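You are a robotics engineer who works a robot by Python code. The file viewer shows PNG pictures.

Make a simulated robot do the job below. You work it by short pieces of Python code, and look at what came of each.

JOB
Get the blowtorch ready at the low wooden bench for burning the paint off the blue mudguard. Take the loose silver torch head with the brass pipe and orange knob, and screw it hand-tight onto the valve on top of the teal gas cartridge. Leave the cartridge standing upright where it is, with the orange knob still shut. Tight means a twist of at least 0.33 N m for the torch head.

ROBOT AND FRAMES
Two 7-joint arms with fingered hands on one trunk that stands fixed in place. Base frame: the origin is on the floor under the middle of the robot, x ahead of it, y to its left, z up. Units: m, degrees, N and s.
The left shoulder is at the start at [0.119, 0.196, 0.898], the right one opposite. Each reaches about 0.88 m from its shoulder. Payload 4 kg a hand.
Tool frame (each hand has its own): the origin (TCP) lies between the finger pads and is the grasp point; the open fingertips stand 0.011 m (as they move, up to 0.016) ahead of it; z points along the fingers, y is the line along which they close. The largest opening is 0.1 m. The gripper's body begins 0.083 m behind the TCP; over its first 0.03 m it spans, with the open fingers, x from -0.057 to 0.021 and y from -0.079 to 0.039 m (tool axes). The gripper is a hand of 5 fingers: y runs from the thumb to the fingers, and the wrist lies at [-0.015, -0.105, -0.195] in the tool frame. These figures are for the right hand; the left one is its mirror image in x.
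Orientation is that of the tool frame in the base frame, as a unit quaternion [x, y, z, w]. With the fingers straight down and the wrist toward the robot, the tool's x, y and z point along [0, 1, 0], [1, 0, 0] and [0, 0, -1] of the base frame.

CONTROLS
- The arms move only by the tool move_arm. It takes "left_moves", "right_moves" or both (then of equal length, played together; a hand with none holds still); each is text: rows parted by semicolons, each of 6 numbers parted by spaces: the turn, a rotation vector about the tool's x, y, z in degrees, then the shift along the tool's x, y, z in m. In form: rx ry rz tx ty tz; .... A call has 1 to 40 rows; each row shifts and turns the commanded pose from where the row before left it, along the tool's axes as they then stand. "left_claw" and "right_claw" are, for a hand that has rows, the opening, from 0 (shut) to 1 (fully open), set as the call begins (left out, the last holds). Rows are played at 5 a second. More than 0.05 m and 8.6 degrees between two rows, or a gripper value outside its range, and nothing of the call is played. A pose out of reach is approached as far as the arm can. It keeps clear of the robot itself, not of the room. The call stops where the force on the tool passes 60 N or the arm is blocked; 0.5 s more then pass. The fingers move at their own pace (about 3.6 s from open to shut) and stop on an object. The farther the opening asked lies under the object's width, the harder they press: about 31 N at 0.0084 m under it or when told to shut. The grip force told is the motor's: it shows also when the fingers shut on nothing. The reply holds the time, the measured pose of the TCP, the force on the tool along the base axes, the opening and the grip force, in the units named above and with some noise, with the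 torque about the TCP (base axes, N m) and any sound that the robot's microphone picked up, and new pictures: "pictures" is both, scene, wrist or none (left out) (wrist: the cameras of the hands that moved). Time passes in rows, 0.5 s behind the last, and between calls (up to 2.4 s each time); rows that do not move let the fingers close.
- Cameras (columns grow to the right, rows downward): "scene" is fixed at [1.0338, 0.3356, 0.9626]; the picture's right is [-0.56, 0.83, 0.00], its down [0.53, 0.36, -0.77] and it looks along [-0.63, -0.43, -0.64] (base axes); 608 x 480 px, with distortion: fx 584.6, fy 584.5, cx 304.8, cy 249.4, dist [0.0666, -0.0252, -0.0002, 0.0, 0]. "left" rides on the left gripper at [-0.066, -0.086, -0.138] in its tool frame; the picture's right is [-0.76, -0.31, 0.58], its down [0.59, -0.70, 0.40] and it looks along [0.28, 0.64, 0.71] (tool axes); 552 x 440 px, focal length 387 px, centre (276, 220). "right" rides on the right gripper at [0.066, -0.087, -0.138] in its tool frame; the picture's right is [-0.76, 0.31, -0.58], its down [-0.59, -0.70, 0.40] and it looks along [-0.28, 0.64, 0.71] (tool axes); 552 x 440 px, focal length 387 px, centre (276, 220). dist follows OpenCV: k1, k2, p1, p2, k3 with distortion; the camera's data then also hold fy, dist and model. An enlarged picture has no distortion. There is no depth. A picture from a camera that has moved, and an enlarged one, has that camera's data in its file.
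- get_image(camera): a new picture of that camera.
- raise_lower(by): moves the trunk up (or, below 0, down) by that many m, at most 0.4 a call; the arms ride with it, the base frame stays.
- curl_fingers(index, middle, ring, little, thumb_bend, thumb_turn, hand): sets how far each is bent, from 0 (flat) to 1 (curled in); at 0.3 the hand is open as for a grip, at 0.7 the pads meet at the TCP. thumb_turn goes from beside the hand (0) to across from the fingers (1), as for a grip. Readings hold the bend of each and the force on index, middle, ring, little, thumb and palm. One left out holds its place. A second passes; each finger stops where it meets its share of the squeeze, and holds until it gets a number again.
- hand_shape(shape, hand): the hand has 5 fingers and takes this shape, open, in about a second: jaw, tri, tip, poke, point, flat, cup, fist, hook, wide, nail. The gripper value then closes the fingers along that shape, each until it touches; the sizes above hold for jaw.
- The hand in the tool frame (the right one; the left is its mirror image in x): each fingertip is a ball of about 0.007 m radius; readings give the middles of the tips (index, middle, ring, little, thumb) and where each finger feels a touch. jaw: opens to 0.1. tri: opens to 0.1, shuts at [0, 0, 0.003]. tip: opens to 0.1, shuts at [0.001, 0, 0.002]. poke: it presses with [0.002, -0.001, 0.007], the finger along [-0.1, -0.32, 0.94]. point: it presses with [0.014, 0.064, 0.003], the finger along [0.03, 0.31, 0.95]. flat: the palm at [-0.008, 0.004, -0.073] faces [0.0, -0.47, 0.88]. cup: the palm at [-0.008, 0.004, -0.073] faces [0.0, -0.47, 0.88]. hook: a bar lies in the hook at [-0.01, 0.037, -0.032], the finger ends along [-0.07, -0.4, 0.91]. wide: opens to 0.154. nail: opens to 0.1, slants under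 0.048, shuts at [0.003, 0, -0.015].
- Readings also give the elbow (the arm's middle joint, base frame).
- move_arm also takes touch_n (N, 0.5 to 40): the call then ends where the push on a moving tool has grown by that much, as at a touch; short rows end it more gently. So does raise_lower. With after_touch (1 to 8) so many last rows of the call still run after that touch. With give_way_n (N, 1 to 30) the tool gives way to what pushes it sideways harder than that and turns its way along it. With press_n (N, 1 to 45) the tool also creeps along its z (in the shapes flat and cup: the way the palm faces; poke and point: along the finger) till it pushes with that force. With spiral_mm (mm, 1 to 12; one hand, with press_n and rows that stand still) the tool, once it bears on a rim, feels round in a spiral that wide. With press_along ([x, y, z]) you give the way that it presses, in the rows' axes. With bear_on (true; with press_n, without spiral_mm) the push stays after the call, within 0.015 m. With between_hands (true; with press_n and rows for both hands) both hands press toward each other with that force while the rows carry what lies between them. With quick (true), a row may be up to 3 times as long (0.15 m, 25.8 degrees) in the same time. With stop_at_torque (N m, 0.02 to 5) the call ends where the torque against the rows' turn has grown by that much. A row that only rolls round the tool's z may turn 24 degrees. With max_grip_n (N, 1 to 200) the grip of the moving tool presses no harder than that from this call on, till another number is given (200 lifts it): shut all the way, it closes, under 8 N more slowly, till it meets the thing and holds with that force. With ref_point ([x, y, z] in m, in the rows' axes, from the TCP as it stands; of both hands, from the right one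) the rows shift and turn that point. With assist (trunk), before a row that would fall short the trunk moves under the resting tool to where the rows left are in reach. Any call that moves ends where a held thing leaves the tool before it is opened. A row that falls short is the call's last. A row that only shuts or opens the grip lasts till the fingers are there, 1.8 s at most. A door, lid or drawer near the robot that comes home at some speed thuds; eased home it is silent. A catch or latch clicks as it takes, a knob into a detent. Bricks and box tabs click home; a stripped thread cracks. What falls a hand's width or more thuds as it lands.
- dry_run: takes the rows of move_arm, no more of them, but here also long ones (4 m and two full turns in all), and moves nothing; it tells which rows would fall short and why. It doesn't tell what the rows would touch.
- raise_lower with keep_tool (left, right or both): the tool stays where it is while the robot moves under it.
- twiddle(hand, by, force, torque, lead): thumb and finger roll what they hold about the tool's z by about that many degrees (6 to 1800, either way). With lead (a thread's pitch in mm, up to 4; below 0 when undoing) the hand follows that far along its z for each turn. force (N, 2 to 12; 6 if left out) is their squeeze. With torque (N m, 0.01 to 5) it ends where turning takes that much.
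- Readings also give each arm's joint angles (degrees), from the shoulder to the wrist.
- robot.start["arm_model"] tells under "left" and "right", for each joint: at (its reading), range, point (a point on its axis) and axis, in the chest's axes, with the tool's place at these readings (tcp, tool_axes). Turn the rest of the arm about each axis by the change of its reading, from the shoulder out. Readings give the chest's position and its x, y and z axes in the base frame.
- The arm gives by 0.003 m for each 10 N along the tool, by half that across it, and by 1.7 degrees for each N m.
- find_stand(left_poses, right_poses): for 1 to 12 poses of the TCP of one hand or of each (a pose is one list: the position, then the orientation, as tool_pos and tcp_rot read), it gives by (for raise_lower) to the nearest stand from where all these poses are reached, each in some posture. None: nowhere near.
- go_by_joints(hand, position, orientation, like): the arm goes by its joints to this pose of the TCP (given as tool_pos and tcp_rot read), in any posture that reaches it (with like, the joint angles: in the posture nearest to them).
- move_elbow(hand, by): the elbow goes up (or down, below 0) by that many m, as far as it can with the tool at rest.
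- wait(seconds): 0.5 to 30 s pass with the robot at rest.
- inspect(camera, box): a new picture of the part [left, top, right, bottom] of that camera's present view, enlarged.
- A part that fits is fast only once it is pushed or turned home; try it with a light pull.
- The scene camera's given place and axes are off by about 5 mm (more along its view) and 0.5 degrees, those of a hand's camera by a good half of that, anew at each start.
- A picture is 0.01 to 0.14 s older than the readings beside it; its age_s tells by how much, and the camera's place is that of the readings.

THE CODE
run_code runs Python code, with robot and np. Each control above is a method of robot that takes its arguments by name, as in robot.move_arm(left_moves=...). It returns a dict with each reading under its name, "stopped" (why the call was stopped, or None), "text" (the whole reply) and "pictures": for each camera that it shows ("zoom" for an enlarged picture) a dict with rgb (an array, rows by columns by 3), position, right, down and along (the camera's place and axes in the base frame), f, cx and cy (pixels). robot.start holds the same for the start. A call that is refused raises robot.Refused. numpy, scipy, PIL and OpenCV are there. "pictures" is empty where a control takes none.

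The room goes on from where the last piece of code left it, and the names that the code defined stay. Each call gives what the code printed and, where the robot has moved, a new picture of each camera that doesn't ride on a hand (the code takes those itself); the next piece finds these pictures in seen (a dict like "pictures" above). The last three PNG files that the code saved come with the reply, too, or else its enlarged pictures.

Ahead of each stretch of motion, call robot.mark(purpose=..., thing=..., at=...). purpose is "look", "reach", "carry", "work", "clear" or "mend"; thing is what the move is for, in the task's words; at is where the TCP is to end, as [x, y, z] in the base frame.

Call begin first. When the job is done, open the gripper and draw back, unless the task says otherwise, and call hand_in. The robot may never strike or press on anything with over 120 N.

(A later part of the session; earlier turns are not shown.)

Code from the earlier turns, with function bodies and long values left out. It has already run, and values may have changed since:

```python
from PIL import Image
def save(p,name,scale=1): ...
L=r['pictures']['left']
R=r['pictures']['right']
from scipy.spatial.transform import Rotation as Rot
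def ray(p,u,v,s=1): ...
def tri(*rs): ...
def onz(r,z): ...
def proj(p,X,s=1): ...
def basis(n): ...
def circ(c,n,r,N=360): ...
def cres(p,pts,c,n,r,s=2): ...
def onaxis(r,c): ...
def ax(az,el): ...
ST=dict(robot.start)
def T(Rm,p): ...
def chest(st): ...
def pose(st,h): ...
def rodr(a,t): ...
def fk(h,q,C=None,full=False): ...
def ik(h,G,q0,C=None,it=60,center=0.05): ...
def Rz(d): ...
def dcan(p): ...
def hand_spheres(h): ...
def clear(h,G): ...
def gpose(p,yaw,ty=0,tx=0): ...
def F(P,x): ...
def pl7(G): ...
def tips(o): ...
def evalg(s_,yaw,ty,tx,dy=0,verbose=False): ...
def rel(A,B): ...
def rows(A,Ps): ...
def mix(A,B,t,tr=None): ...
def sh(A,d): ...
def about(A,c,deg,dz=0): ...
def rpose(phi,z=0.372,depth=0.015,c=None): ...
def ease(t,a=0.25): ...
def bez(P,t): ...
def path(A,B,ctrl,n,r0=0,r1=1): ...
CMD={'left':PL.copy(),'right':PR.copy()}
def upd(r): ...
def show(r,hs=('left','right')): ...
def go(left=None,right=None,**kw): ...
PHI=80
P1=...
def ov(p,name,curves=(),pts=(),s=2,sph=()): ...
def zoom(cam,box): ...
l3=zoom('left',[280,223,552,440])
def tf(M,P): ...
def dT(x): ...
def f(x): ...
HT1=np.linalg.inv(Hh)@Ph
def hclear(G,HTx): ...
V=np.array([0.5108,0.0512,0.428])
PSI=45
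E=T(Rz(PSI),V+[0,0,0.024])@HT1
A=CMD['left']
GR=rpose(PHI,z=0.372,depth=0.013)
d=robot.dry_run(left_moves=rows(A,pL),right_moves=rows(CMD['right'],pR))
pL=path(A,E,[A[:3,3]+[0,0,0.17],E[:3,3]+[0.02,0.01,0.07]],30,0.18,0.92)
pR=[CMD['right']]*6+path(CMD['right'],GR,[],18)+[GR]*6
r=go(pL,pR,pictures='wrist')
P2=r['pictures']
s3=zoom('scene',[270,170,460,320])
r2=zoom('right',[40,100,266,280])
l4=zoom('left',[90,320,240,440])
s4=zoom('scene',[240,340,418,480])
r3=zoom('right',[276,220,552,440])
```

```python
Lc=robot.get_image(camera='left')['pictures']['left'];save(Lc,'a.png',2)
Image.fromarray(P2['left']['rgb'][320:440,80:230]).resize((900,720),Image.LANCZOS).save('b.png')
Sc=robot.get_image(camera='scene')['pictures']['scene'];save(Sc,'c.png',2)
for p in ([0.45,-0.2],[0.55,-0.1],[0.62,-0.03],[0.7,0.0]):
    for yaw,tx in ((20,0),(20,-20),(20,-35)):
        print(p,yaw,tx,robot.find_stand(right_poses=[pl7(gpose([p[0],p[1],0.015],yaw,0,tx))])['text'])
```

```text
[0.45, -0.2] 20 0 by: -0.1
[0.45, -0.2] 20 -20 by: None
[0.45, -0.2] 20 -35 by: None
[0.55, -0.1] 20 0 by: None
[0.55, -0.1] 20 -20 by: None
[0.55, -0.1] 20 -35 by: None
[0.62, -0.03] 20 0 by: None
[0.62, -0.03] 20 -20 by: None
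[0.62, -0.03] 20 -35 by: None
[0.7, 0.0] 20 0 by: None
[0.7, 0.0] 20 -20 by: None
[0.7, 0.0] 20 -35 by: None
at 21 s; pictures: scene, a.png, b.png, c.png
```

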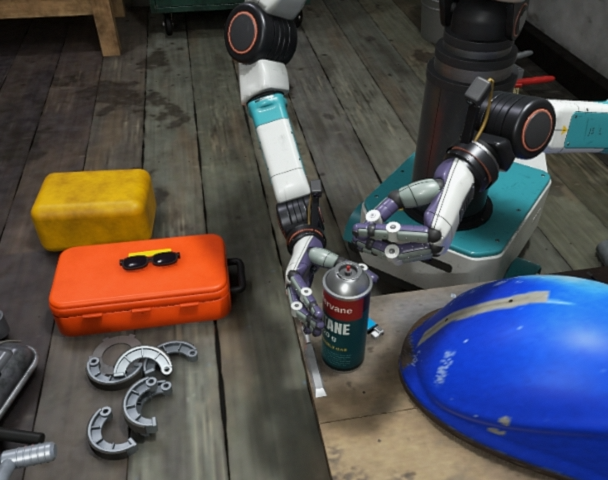

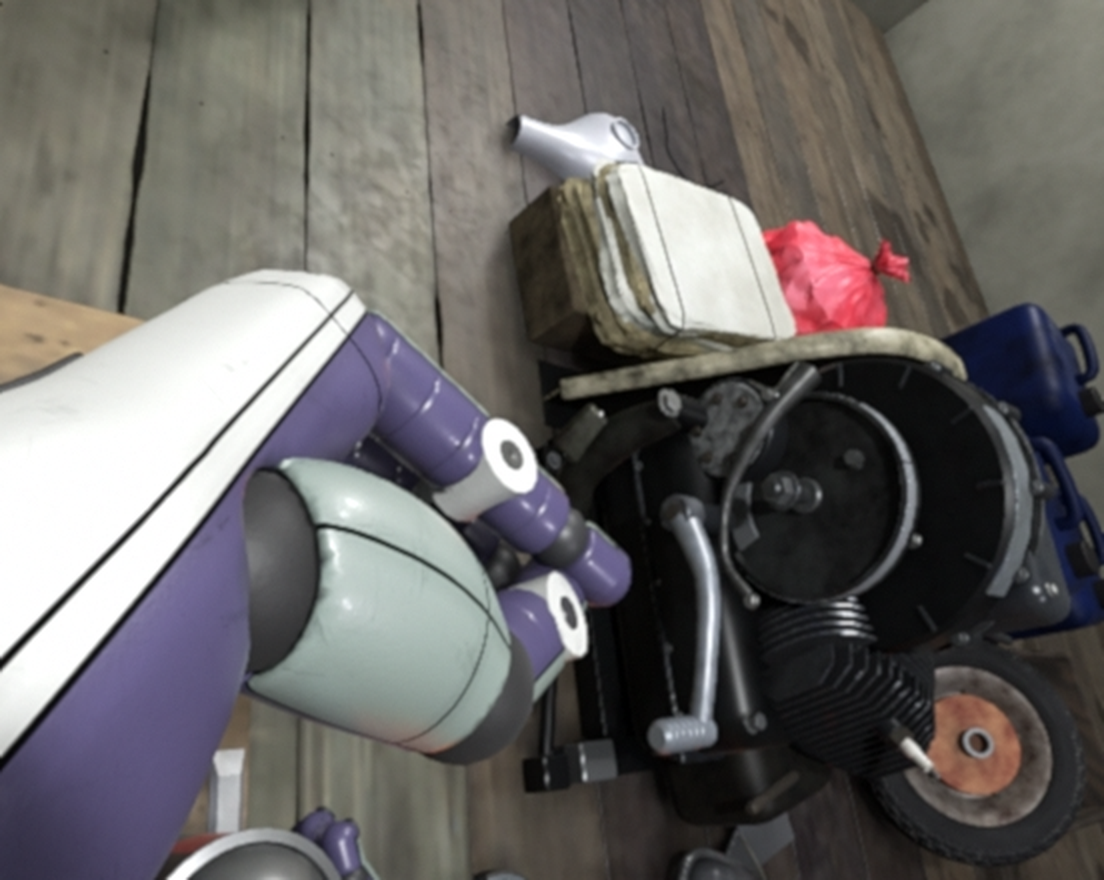

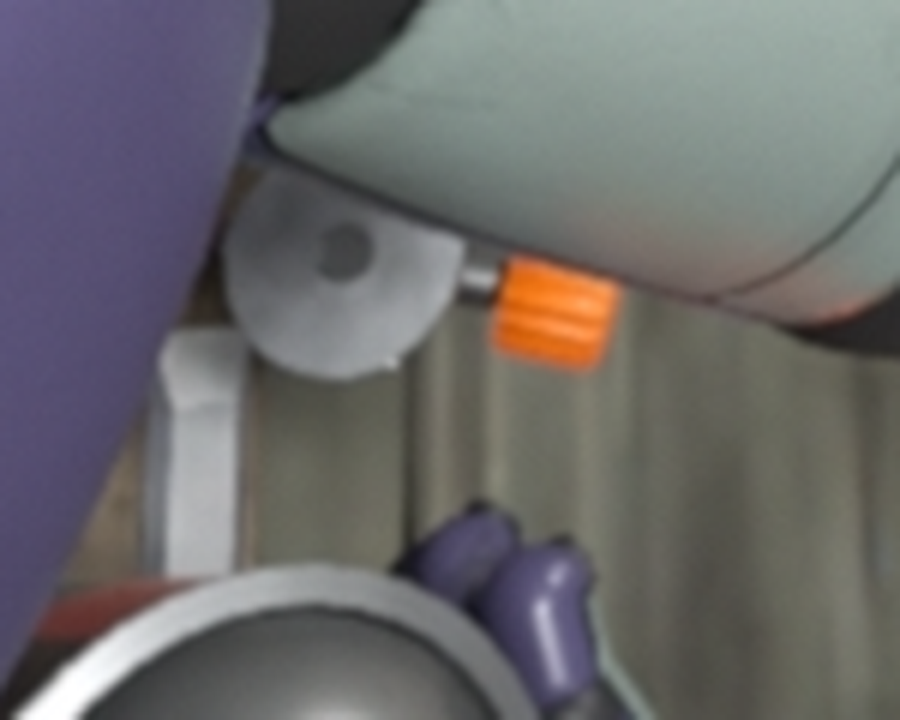

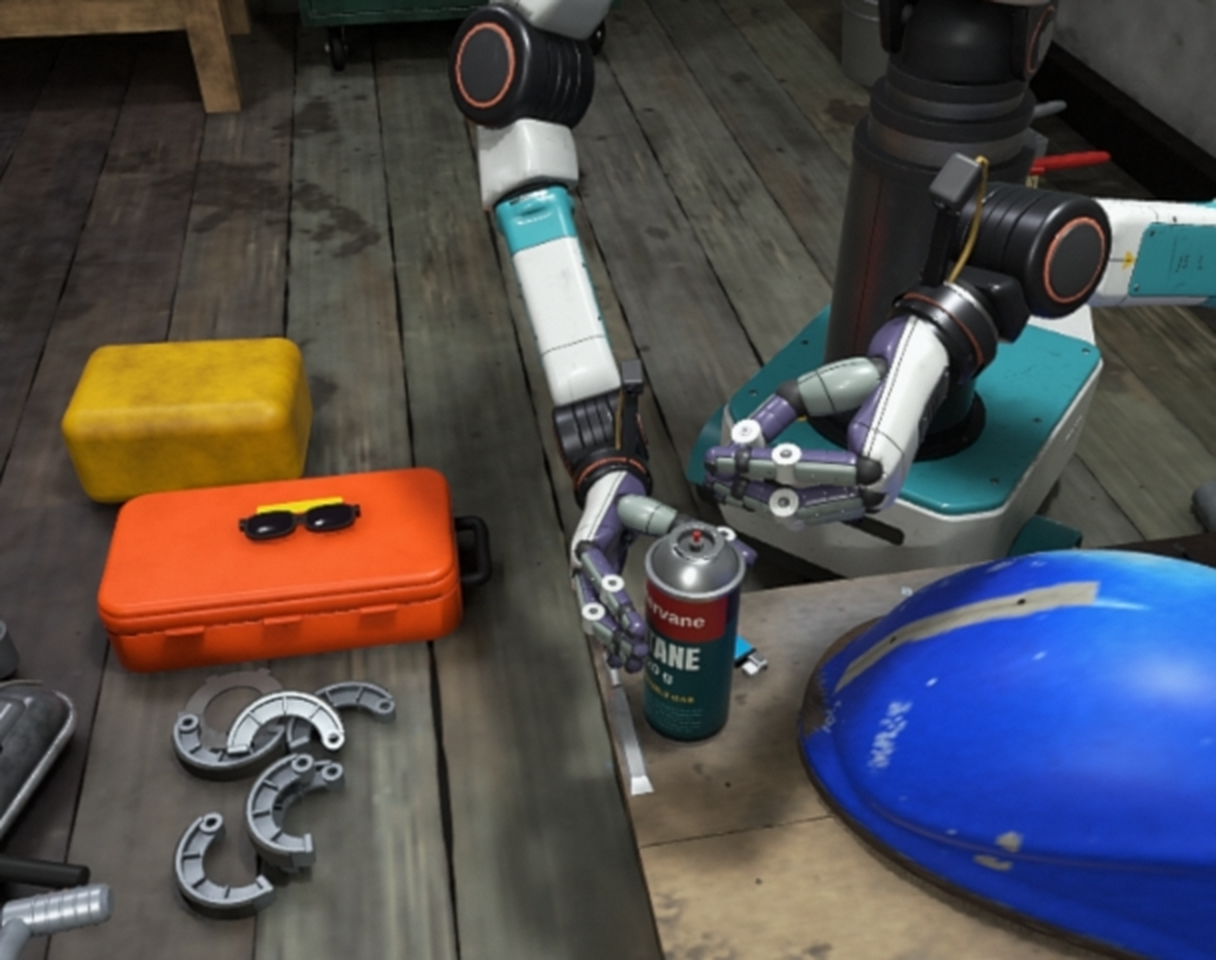

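```python
def camof(h,G):
    p0=P1[h];G1=T(Rot.from_quat(robot.start[h+'_tcp_rot']).as_matrix(),robot.start[h+'_tool_pos']);p0=L if h=='left' else R
    M=G@np.linalg.inv(G1);c={k:p0[k] for k in('f','cx','cy')}
    c['position']=tf(M,p0['position'])[0]
    for k in('right','down','along'):c[k]=M[:3,:3]@p0[k]
    return c
G=gpose([0.53,0.21,0.60],10,0,0)
print(proj(camof('left',G),[[0.765,0.229,0.25],[0.66,0.12,0.25],[0.62,0.35,0.25],[0.7,0.0,0],[0.85,0,0],[0.9,0.2,0],[0.8,-0.15,0]]).round())
A=CMD['left'];pL=path(A,G,[],20)
print(max(np.linalg.norm(rel(a_,b_)[:3]) for a_,b_ in zip([A]+pL[:-1],pL)),[min(clear('left',g)) for g in pL[::4]])
robot.mark(purpose='mend',thing='torch head (dropped; finding it)',at=[float(x) for x in G[:3,3]])
r=go(pL,left_claw=0.7,pictures='wrist');show(r,('left',));L5=r['pictures']['left'];save(L5,'a.png',2)
```

```text
[[377. 217.]
 [487. 244.]
 [332. 341.]
 [580. 246.]
 [528. 178.]
 [415. 208.]
 [644. 153.]]
5.877112055338585 [(0.133, 'palm2'), (0.164, 'palm2'), (0.191, 'thumbm'), (0.213, 'thumbm'), (0.232, 'thumbm')]
t 25.2 stopped None
  time: 25.2
  left_tool_pos: [0.5305, 0.2109, 0.6001]
  left_tcp_rot: [0.643, 0.766, -0.002, 0.0]
  left_force: [-0.1, 0.9, -0.2]
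  left_torque: [0.01, 0.0, -0.03]
  left_opening: 0.0702
  left_grip_force: 0.0
  left_shape: jaw
  left_bend: [0.43, 0.42, 0.42, 0.42, 0.41, 0.99]
  left_finger forces: [0.1, 0.0, 0.0, 0.0, 0.1, 0.0]
  left_fingertips: [[-0.0059, 0.0426, 0.0033], [0.0121, 0.0425, 0.0041], [0.0268, 0.0436, 0.0001], [0.0432, 0.0433, -0.0149], [-0.0007, -0.0437, 0.002]]
  left_joint angles: [48.6, 53.4, -40.2, 132.6, 28.4, -91.8, 64.0]
  left_elbow: [0.2465, 0.4621, 0.7154]
  left joints allow a turn about the tool's z of: [240.0, -30.0]
  trunk travel left (down, up): [-0.101, 0.646]
  chest position: [0.0998, -0.0007, 0.9034]
  chest axes: [[0.9427, -0.0002, -0.3337], [0.0001, 1.0, -0.0001], [0.3337, 0.0, 0.9427]]
at 25 s; pictures: scene, a.png
```

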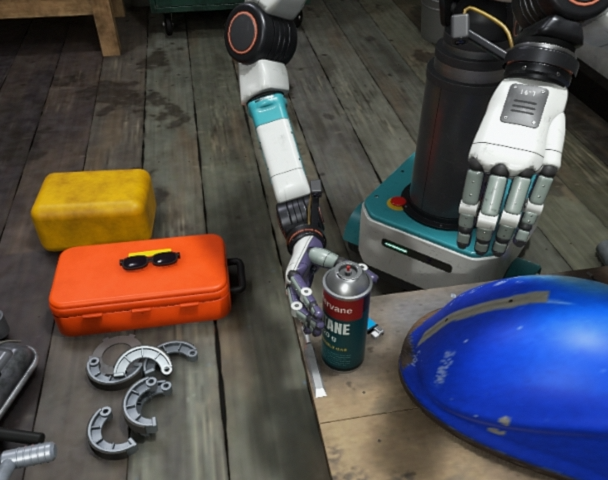

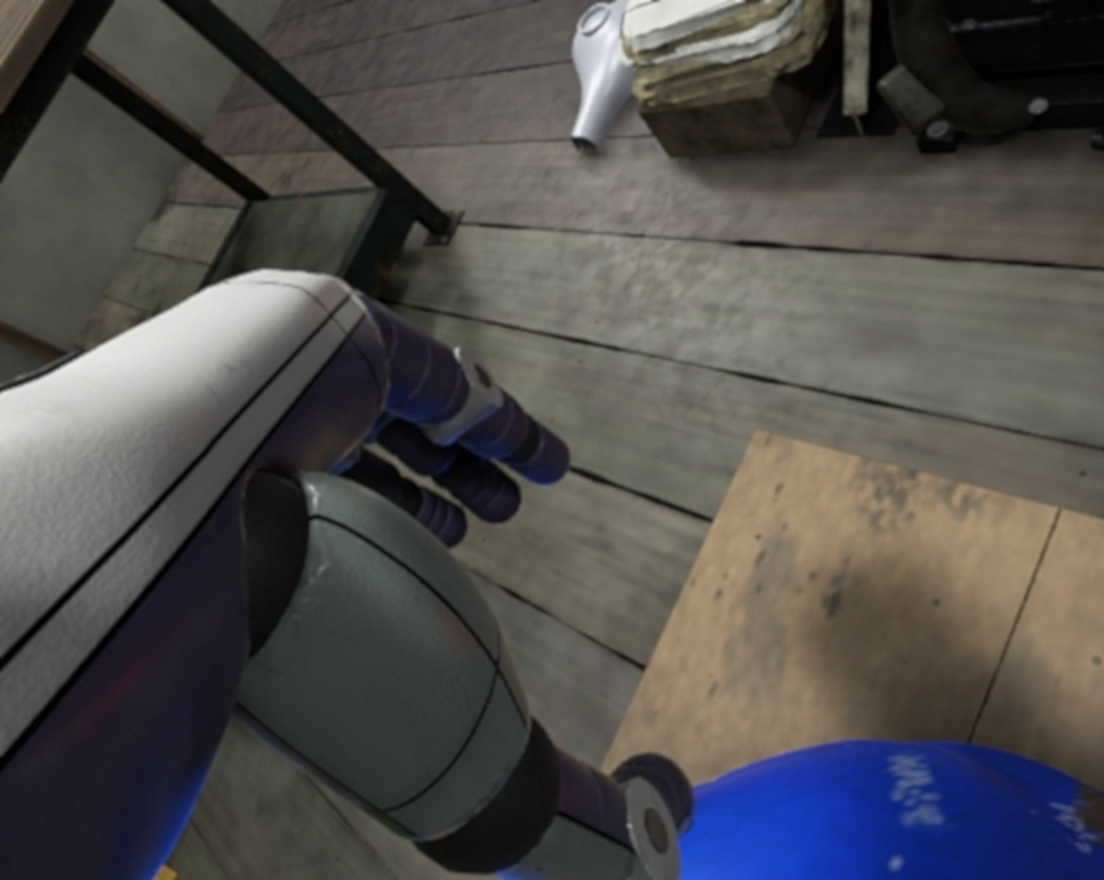

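```python
print([onz(ray(Sc,*q),0.015) for q in [(330,479),(300,479),(250,479),(315,400)]])
def ok(G,h='right'): return robot.find_stand(**{h+'_poses':[pl7(G)]})['by'] is not None
W=[]
for z,tx,az in ((0.015,0,0),(0.015,0,30),(0.1,-10,0),(0.2,-20,0),(0.3,-28,0),(0.1,-10,30),(0.3,-28,30)):
    lo,hi=0.25,0.95
    for i in range(8):
        m=(lo+hi)/2;G=gpose([0.119+m*np.cos(np.radians(az)),-0.196+m*np.sin(np.radians(az)),z],az,0,tx)
        lo,hi=(m,hi) if ok(G) else (lo,m)
    w=tf(G,[-0.015,-0.105,-0.195])[0];W.append(w);print(z,az,round(lo,3),w,np.linalg.norm(w-[0.119,-0.196,0.797]))
A=CMD['right'];G=gpose([0.53,-0.12,0.37],40,0,0)
pR=path(A,G,[A[:3,3]-A[:3,2]*0.13,G[:3,3]+[-0.03,-0.01,0.01]],24,0.25,1)
print(max(np.linalg.norm(rel(a_,b_)[:3]) for a_,b_ in zip([A]+pR[:-1],pR)))
for g in pR[::2]: print(g[:3,3],clear('right',g)[0],round(min(dcan(p) for p in tf(g,ST['right_fingertips']))-0.007,3))
print(robot.dry_run(right_moves=rows(A,pR))['text'])
```

```text
[array([0.5771, 0.0757, 0.015 ]), array([0.606 , 0.0334, 0.015 ]), array([ 0.6541, -0.0373,  0.015 ]), array([ 0.4584, -0.0338,  0.015 ])]
0.015 0 0.376 [ 0.3925 -0.211   0.21  ] 0.6477690924389188
0.015 30 0.37 [ 0.3586 -0.075   0.21  ] 0.6454789905157763
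0.1 0 0.529 [ 0.5134 -0.211   0.2738] 0.6553546829258514
0.2 0 0.646 [ 0.6001 -0.211   0.3473] 0.6587177162059182
0.3 0 0.731 [ 0.6687 -0.211   0.4229] 0.665125074189824
0.1 30 0.523 [ 0.4633 -0.0145  0.2738] 0.6520783675918475
0.3 30 0.726 [0.5978 0.0631 0.4229] 0.6606123086839187
7.426955532583185
[0.508  0.0443 0.3719] (0.027, 'palm2') 0.012
[0.5056 0.0305 0.372 ] (0.037, 'thumbm') 0.015
[0.5019 0.0048 0.3723] (0.059, 'thumbm') 0.03
[ 0.4984 -0.0276  0.3729] (0.087, 'thumbm') 0.054
[ 0.4971 -0.0561  0.3738] (0.114, 'thumbm') 0.077
[ 0.4981 -0.0791  0.3745] (0.136, 'thumbm') 0.091
[ 0.5011 -0.097   0.375 ] (0.152, 'thumbm') 0.1
[ 0.506  -0.1098  0.375 ] (0.161, 'thumbm') 0.105
[ 0.5125 -0.1178  0.3743] (0.155, 'palm2') 0.107
[ 0.5202 -0.1211  0.3728] (0.143, 'palm2') 0.106
[ 0.5263 -0.1209  0.3712] (0.131, 'palm2') 0.104
[ 0.5296 -0.1201  0.3701] (0.124, 'palm2') 0.102
every row is in reach
right fingertips at the last pose, as now bent (base frame): [[0.568, -0.08, 0.371], [0.581, -0.092, 0.367], [0.592, -0.105, 0.371], [0.598, -0.119, 0.392], [0.486, -0.157, 0.368]]
at 25 s; pictures: scene
```

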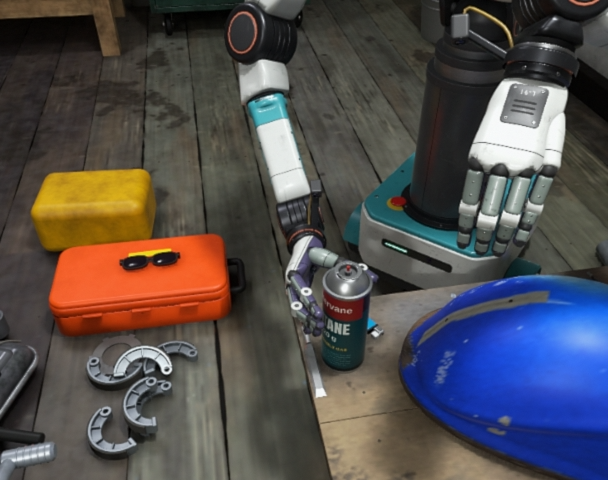

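```python
G=gpose([0.58,-0.15,0.38],42,0,0)
pR=path(A,G,[A[:3,3]-A[:3,2]*0.13,G[:3,3]+[-0.04,0.0,0.01]],24,0.25,1)
d=robot.dry_run(right_moves=rows(A,pR));print(d['text'])
if 'every row' in d['text']:
    robot.mark(purpose='mend',thing='torch head (dropped; finding it)',at=[float(x) for x in G[:3,3]])
    r=go(right=pR,pictures='wrist');show(r,('right',));R5=r['pictures']['right'];save(R5,'a.png',2)
```

```text
every row is in reach
right fingertips at the last pose, as now bent (base frame): [[0.617, -0.109, 0.381], [0.63, -0.12, 0.377], [0.641, -0.133, 0.381], [0.648, -0.147, 0.402], [0.537, -0.189, 0.378]]
t 30.2 stopped None
  time: 30.2
  right_tool_pos: [0.5804, -0.1492, 0.3813]
  right_tcp_rot: [0.409, 0.913, 0.001, -0.001]
  right_force: [-0.7, -0.7, -0.6]
  right_torque: [0.01, 0.0, -0.02]
  right_opening: 0.1
  right_grip_force: 0.0
  right_shape: jaw
  right_bend: [0.3, 0.3, 0.3, 0.3, 0.3, 0.98]
  right_finger forces: [0.0, 0.1, 0.0, 0.1, 0.0, 0.1]
  right_fingertips: [[0.0057, 0.0544, 0.0004], [-0.0106, 0.0576, 0.0039], [-0.0277, 0.0578, -0.0004], [-0.0429, 0.0534, -0.0213], [0.0003, -0.0581, 0.0028]]
  right_joint angles: [94.4, 41.3, -126.9, 90.3, 21.4, -13.8, 65.9]
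  right_elbow: [0.377, -0.4032, 0.8078]
  right joints allow a turn about the tool's z of: [200.0, -310.0]
  trunk travel left (down, up): [-0.101, 0.646]
  chest position: [0.0999, -0.0008, 0.9034]
  chest axes: [[0.9426, -0.0001, -0.3339], [0.0001, 1.0, 0.0], [0.3339, 0.0, 0.9426]]
at 30 s; pictures: scene, a.png
```

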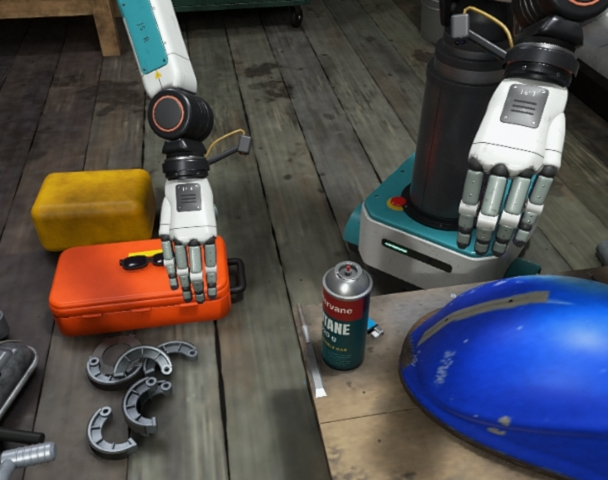

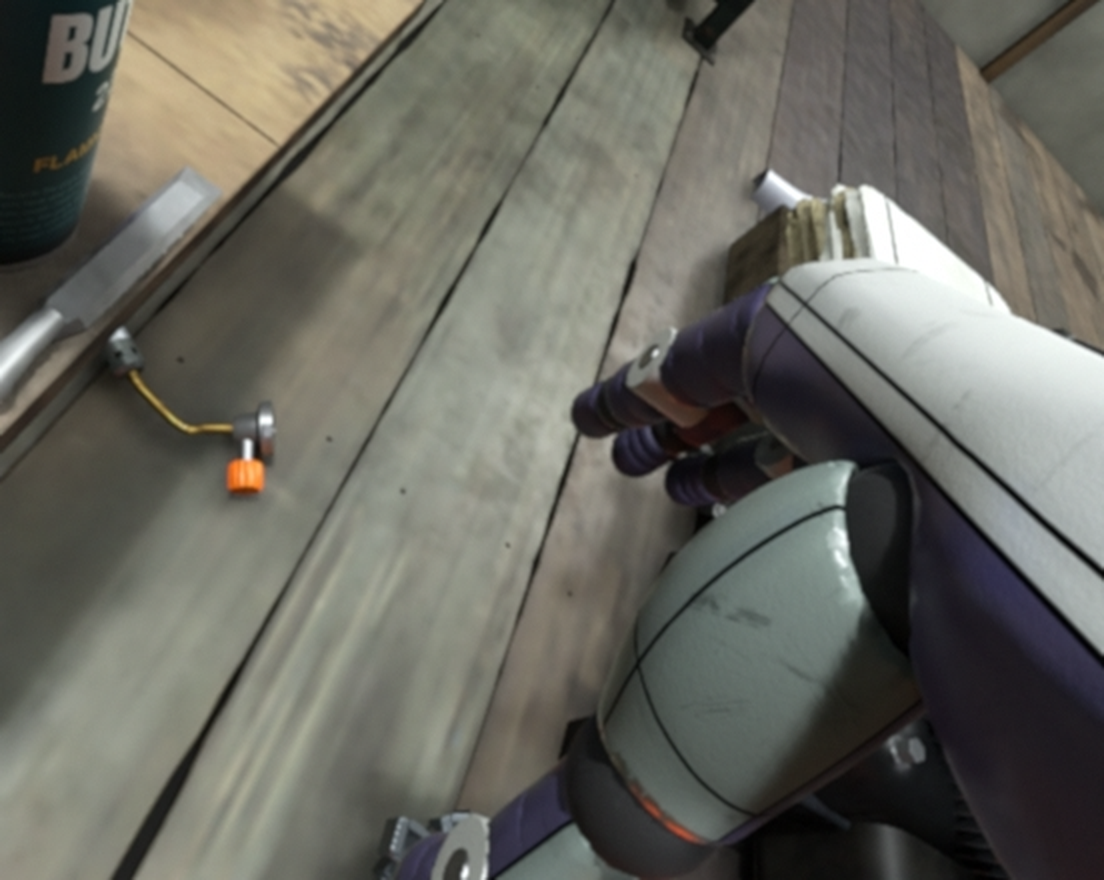

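```python
r6=zoom('right',[35,150,165,254]);save(r6,'a.png',2)
for k,q in dict(flange=(268,430),knob=(246,476),bend=(190,430),root=(130,370),burner=(118,335)).items():
    X=onz(ray(R5,*q,2),0.014);print(k,X,'horiz',np.linalg.norm(X[:2]-[0.119,-0.196]),'dist',np.linalg.norm(X-[0.119,-0.196,0.797]),'left',np.linalg.norm(X-[0.119,0.196,0.797]))
s6=zoom('scene',[255,295,395,405]);save(s6,'b.png',2)
r7=zoom('right',[0,70,200,230]);save(r7,'c.png',2)
```

```text
flange [0.6913 0.0398 0.014 ] horiz 0.6189476482272278 dist 0.9980907730492333 left 0.9823498676839196
knob [0.667  0.0084 0.014 ] horiz 0.5848533348615131 dist 0.9773138816668027 left 0.9739320872248757
bend [0.64   0.0467 0.014 ] horiz 0.574769260093899 dist 0.9713128756219018 left 0.9522714927681427
root [0.6139 0.094  0.014 ] horiz 0.5736244622806902 dist 0.9706358862760077 left 0.9318962644345437
burner [0.6125 0.1204 0.014 ] horiz 0.5861743834563743 dist 0.9781050085857145 left 0.9286091580495571
at 30 s; pictures: a.png, b.png, c.png
```

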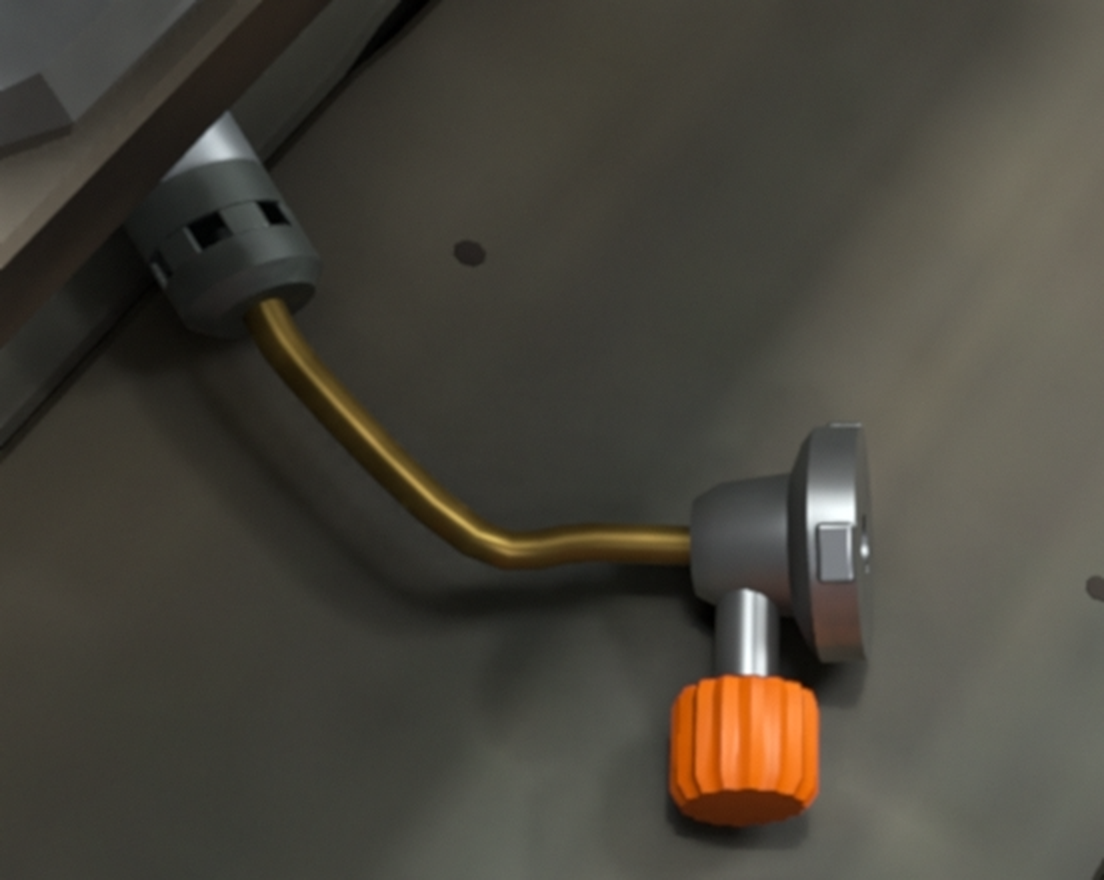

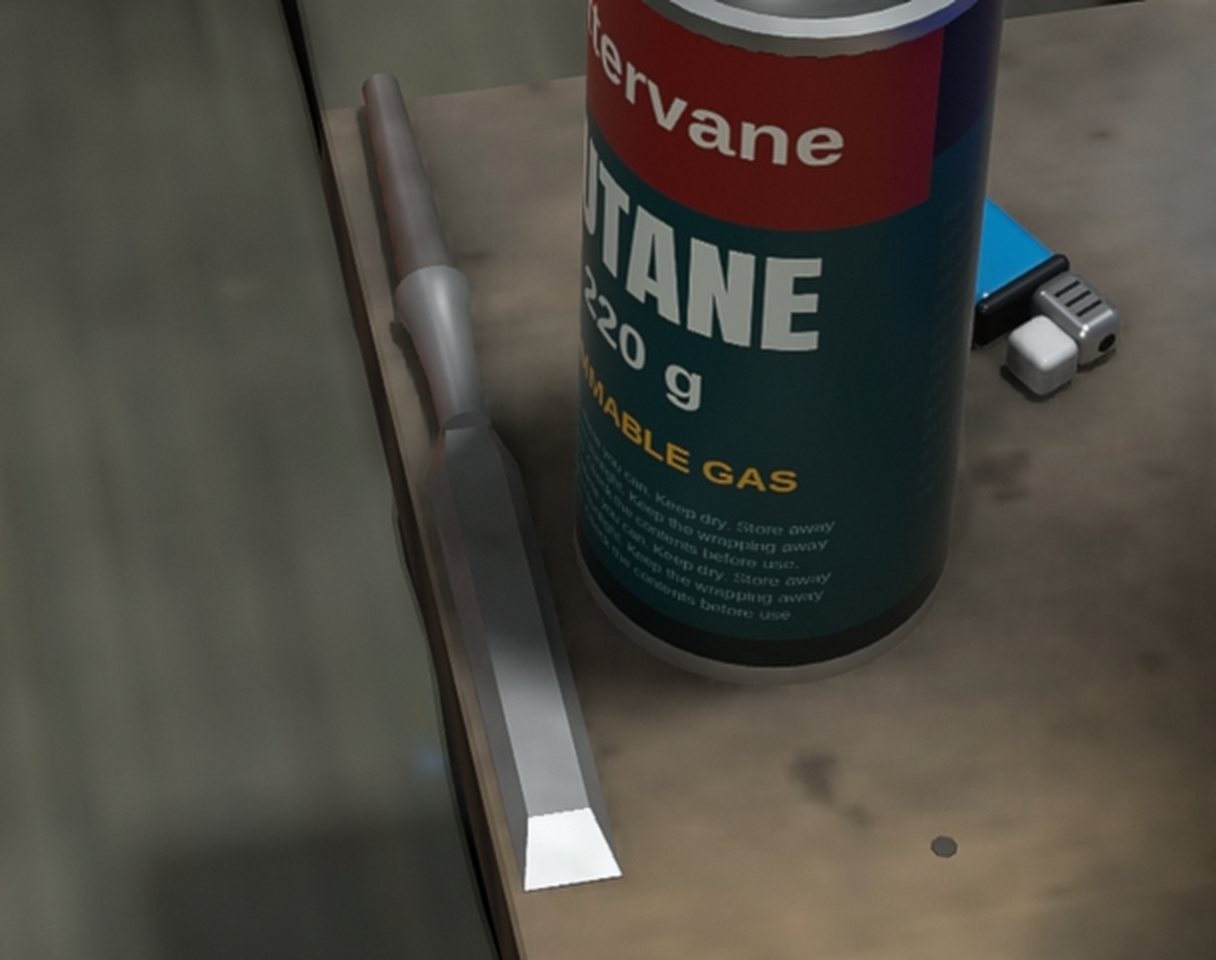

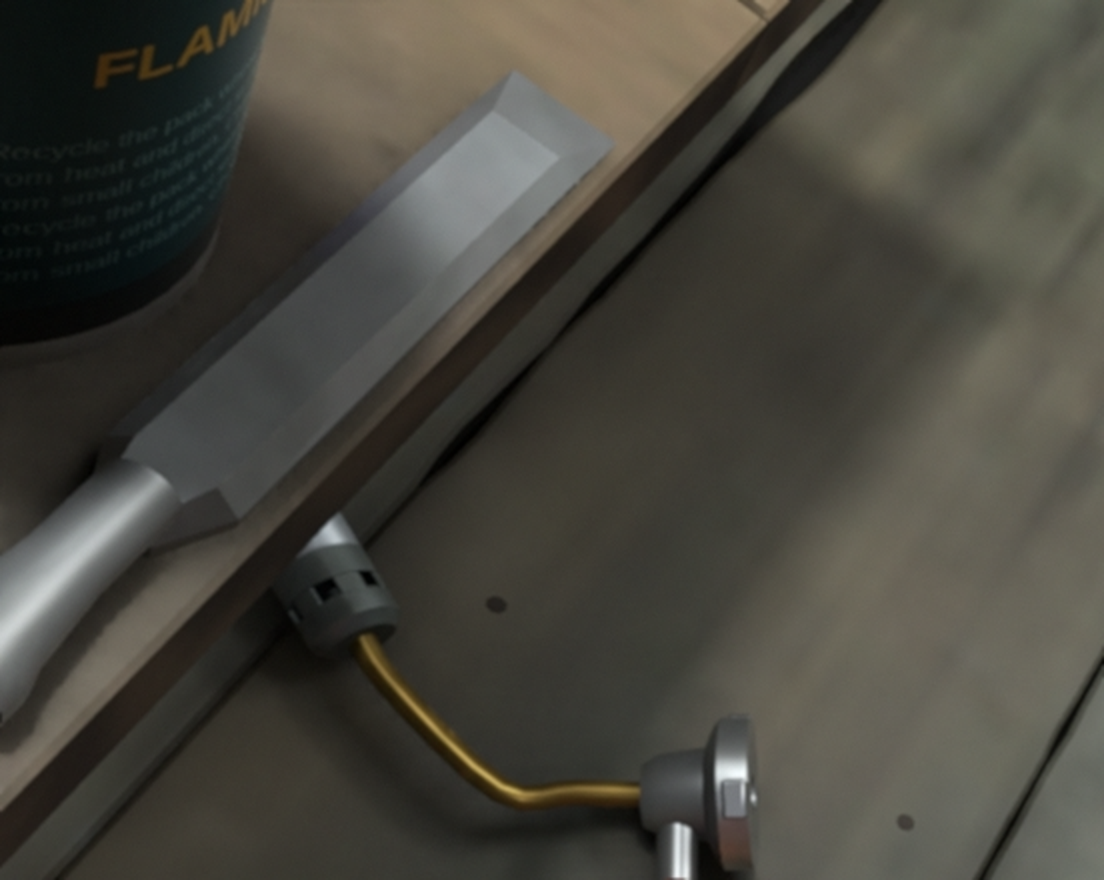

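```python
robot.mark(purpose='mend',thing='torch head (on the floor)',at=[0.58,-0.15,0.28])
r=robot.raise_lower(by=-0.101);upd(r);show(r)
for h in CMD: CMD[h]=pose(r,h)
C=chest(ST)
M,P,A_=fk('right',ST['right_joint angles'],C,True);print(P[1],M[:3,3])
for j4 in (2,10,15,20,25,30,40):
    q=list(ST['right_joint angles']);q[3]=j4;M,P,A_=fk('right',q,C,True);print(j4,np.linalg.norm(P[5]-P[1]))
R6=robot.get_image(camera='right')['pictures']['right'];save(R6,'a.png',2)
L6=robot.get_image(camera='left')['pictures']['left'];save(L6,'b.png',2)
```

```text
t 32.0 stopped None
  time: 32.0
  left_tool_pos: [0.5299, 0.2096, 0.4988]
  left_tcp_rot: [0.643, 0.765, -0.001, 0.003]
  left_force: [-0.4, -0.1, 0.5]
  left_torque: [0.01, -0.02, -0.01]
  left_opening: 0.0702
  left_grip_force: 0.0
  left_shape: jaw
  left_bend: [0.43, 0.42, 0.42, 0.42, 0.41, 0.99]
  left_finger forces: [0.0, 0.0, 0.1, 0.1, 0.0, 0.1]
  left_fingertips: [[-0.0059, 0.0426, 0.0033], [0.0121, 0.0425, 0.0041], [0.0268, 0.0436, 0.0001], [0.0432, 0.0433, -0.0149], [-0.0007, -0.0437, 0.002]]
  left_joint angles: [40.0, 43.3, -21.9, 140.4, 20.7, -100.3, 52.4]
  left_elbow: [0.241, 0.4209, 0.5467]
  right_tool_pos: [0.5804, -0.1496, 0.2796]
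  right_tcp_rot: [0.409, 0.913, 0.001, -0.001]
  right_force: [0.0, 0.3, 0.3]
  right_torque: [0.0, 0.01, 0.0]
  right_opening: 0.1
  right_grip_force: 0.1
  right_shape: jaw
  right_bend: [0.3, 0.3, 0.3, 0.3, 0.3, 0.98]
  right_finger forces: [0.0, 0.0, 0.1, 0.0, 0.0, 0.1]
  right_fingertips: [[0.0057, 0.0544, 0.0004], [-0.0106, 0.0576, 0.0039], [-0.0277, 0.0578, -0.0004], [-0.0429, 0.0534, -0.0213], [0.0003, -0.0581, 0.0028]]
  right_joint angles: [75.4, 51.2, -89.1, 98.7, 38.8, -28.2, 26.4]
  right_elbow: [0.336, -0.446, 0.6337]
  trunk travel left (down, up): [0.0, 0.747]
  chest position: [0.1427, 0.0005, 0.8033]
  chest axes: [[0.881, -0.0001, -0.473], [0.0001, 1.0, 0.0], [0.473, -0.0001, 0.881]]
[ 0.16   -0.1957  0.7943] [ 0.5804 -0.1493  0.2807]
2 0.6609013851714205
10 0.6627347660336694
15 0.6622434935516955
20 0.6604935997601674
25 0.6574884478623552
30 0.6532338017843735
40 0.6410110182395548
at 32 s; pictures: scene, a.png, b.png
```

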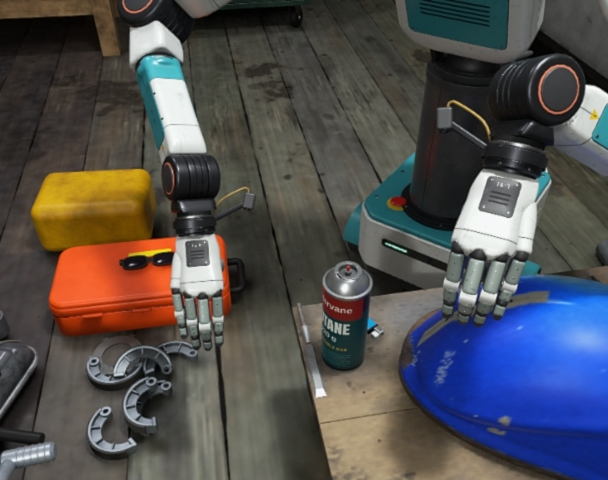

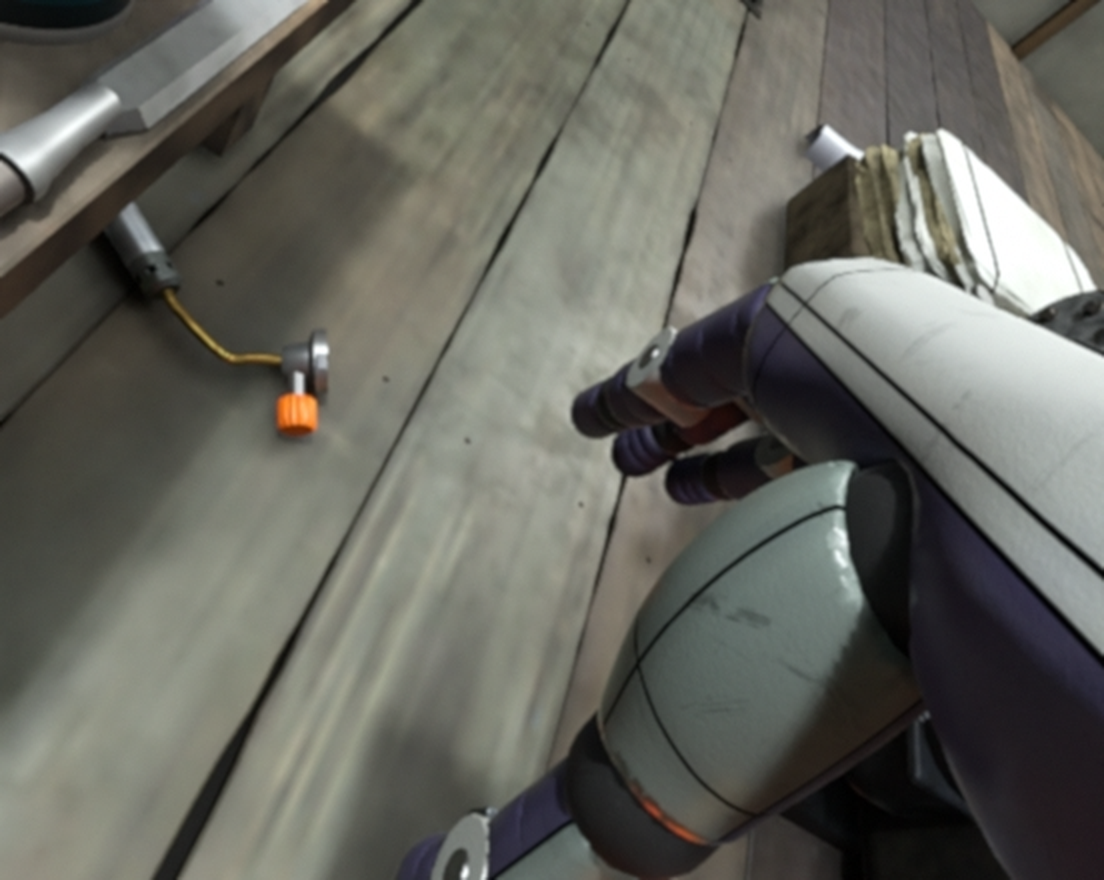

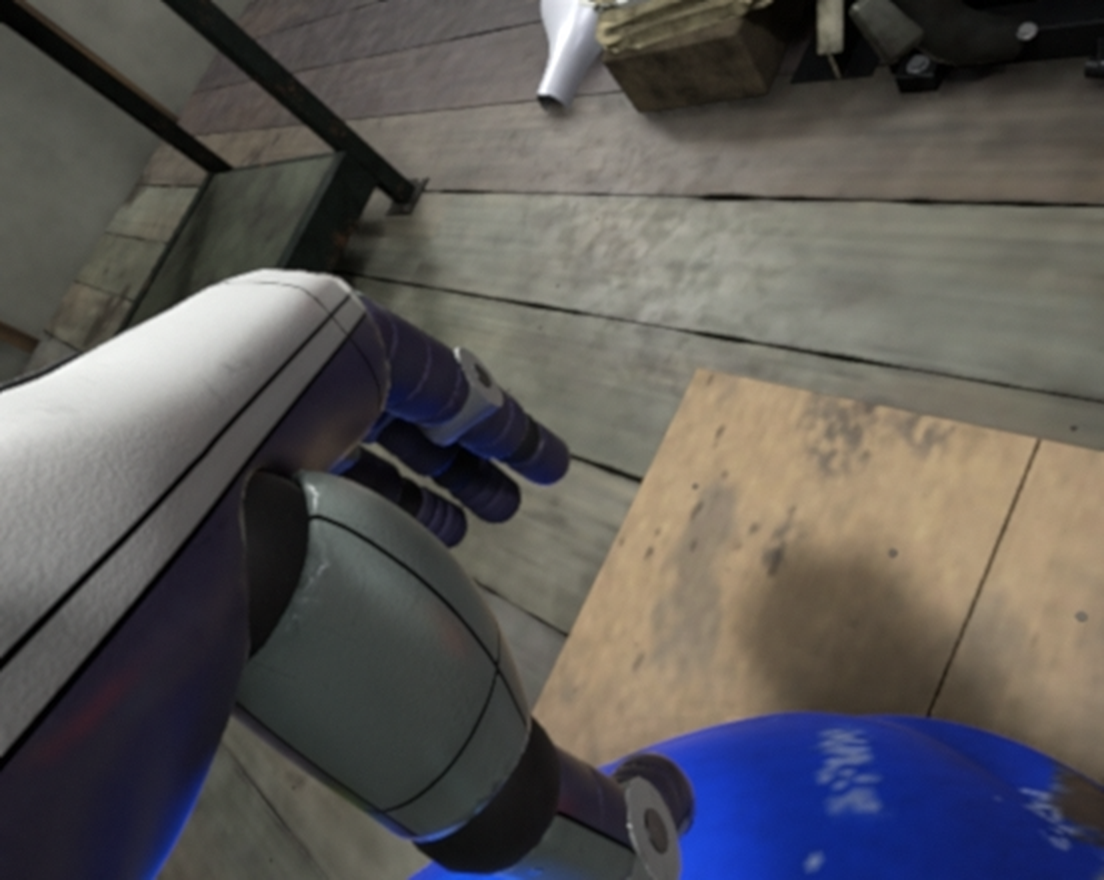

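```python
s7=zoom('scene',[270,296,346,356]);save(s7,'a.png',2)
r8=zoom('right',[0,0,200,160]);save(r8,'b.png',2)
s8=zoom('scene',[150,215,430,436]);save(s8,'c.png',2)
pr=[('tipL',(527,890),(612,146)),('tipR',(621,876),(515,69)),('bevL',(528,816),(560,157)),('bevR',(589,808),(494,112)),('neckL',(444,432),(183,502)),('shoulderL',(425,487),(237,524)),('shtopL',(447,478),(219,489))]
CH={}
for k,a_,b_ in pr: CH[k],e_=tri(ray(s6,*a_,2),ray(r7,*b_,2));print(k,CH[k],e_)
for k,a_,b_ in [('tipL',(527,890),(473,289)),('tipR',(621,876),(459,381)),('bevL',(528,816),(543,308)),('bevR',(589,808),(538,368))]: print(k,tri(ray(s6,*a_,2),ray(l3,*b_,2)))
for z in (0.254,0.258,0.262): print(z,'end',onz(ray(s6,379,85,2),z),'ferrule',onz(ray(s6,433,292,2),z),'neck',onz(ray(s6,466,432,2),z))
print('corner',onz(ray(s6,325,111,2),0.25),'edge',onz(ray(s6,525,955,2),0.25),'rear',onz(ray(s6,585,76,2),0.25))
print('mm/px',(np.array([0.48,-0.04,0.258])-s6['position'])@s6['along']/s6['f']/2*1000)
```

```text
tipL [0.5987 0.0554 0.2509] [0.0018, 0.0018]
tipR [0.5877 0.0673 0.2516] [0.0015, 0.0015]
bevL [0.5886 0.049  0.2552] [0.0015, 0.0015]
bevR [0.5812 0.0565 0.2548] [0.0016, 0.0016]
neckL [ 0.5289 -0.0088  0.2586] [0.0016, 0.0016]
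shoulderL [ 0.5359 -0.0079  0.251 ] [0.0014, 0.0014]
shtopL [ 0.5342 -0.0045  0.254 ] [0.0015, 0.0015]
tipL (array([0.597 , 0.0574, 0.2507]), [0.001, 0.001])
tipR (array([0.5855, 0.0688, 0.2504]), [0.0011, 0.0011])
bevL (array([0.5866, 0.0509, 0.2542]), [0.0013, 0.0013])
bevR (array([0.5791, 0.0581, 0.2538]), [0.001, 0.001])
0.254 end [ 0.4579 -0.0707  0.254 ] ferrule [ 0.497  -0.0312  0.254 ] neck [ 0.5219 -0.0069  0.254 ]
0.258 end [ 0.4612 -0.0684  0.258 ] ferrule [ 0.5    -0.0292  0.258 ] neck [ 0.5248 -0.005   0.258 ]
0.262 end [ 0.4644 -0.0661  0.262 ] ferrule [ 0.503  -0.0271  0.262 ] neck [ 0.5277 -0.003   0.262 ]
corner [ 0.4665 -0.0776  0.25  ] edge [0.6077 0.0629 0.25  ] rear [ 0.4297 -0.0409  0.25  ]
mm/px 0.1898546895900543
at 32 s; pictures: a.png, b.png, c.png
```

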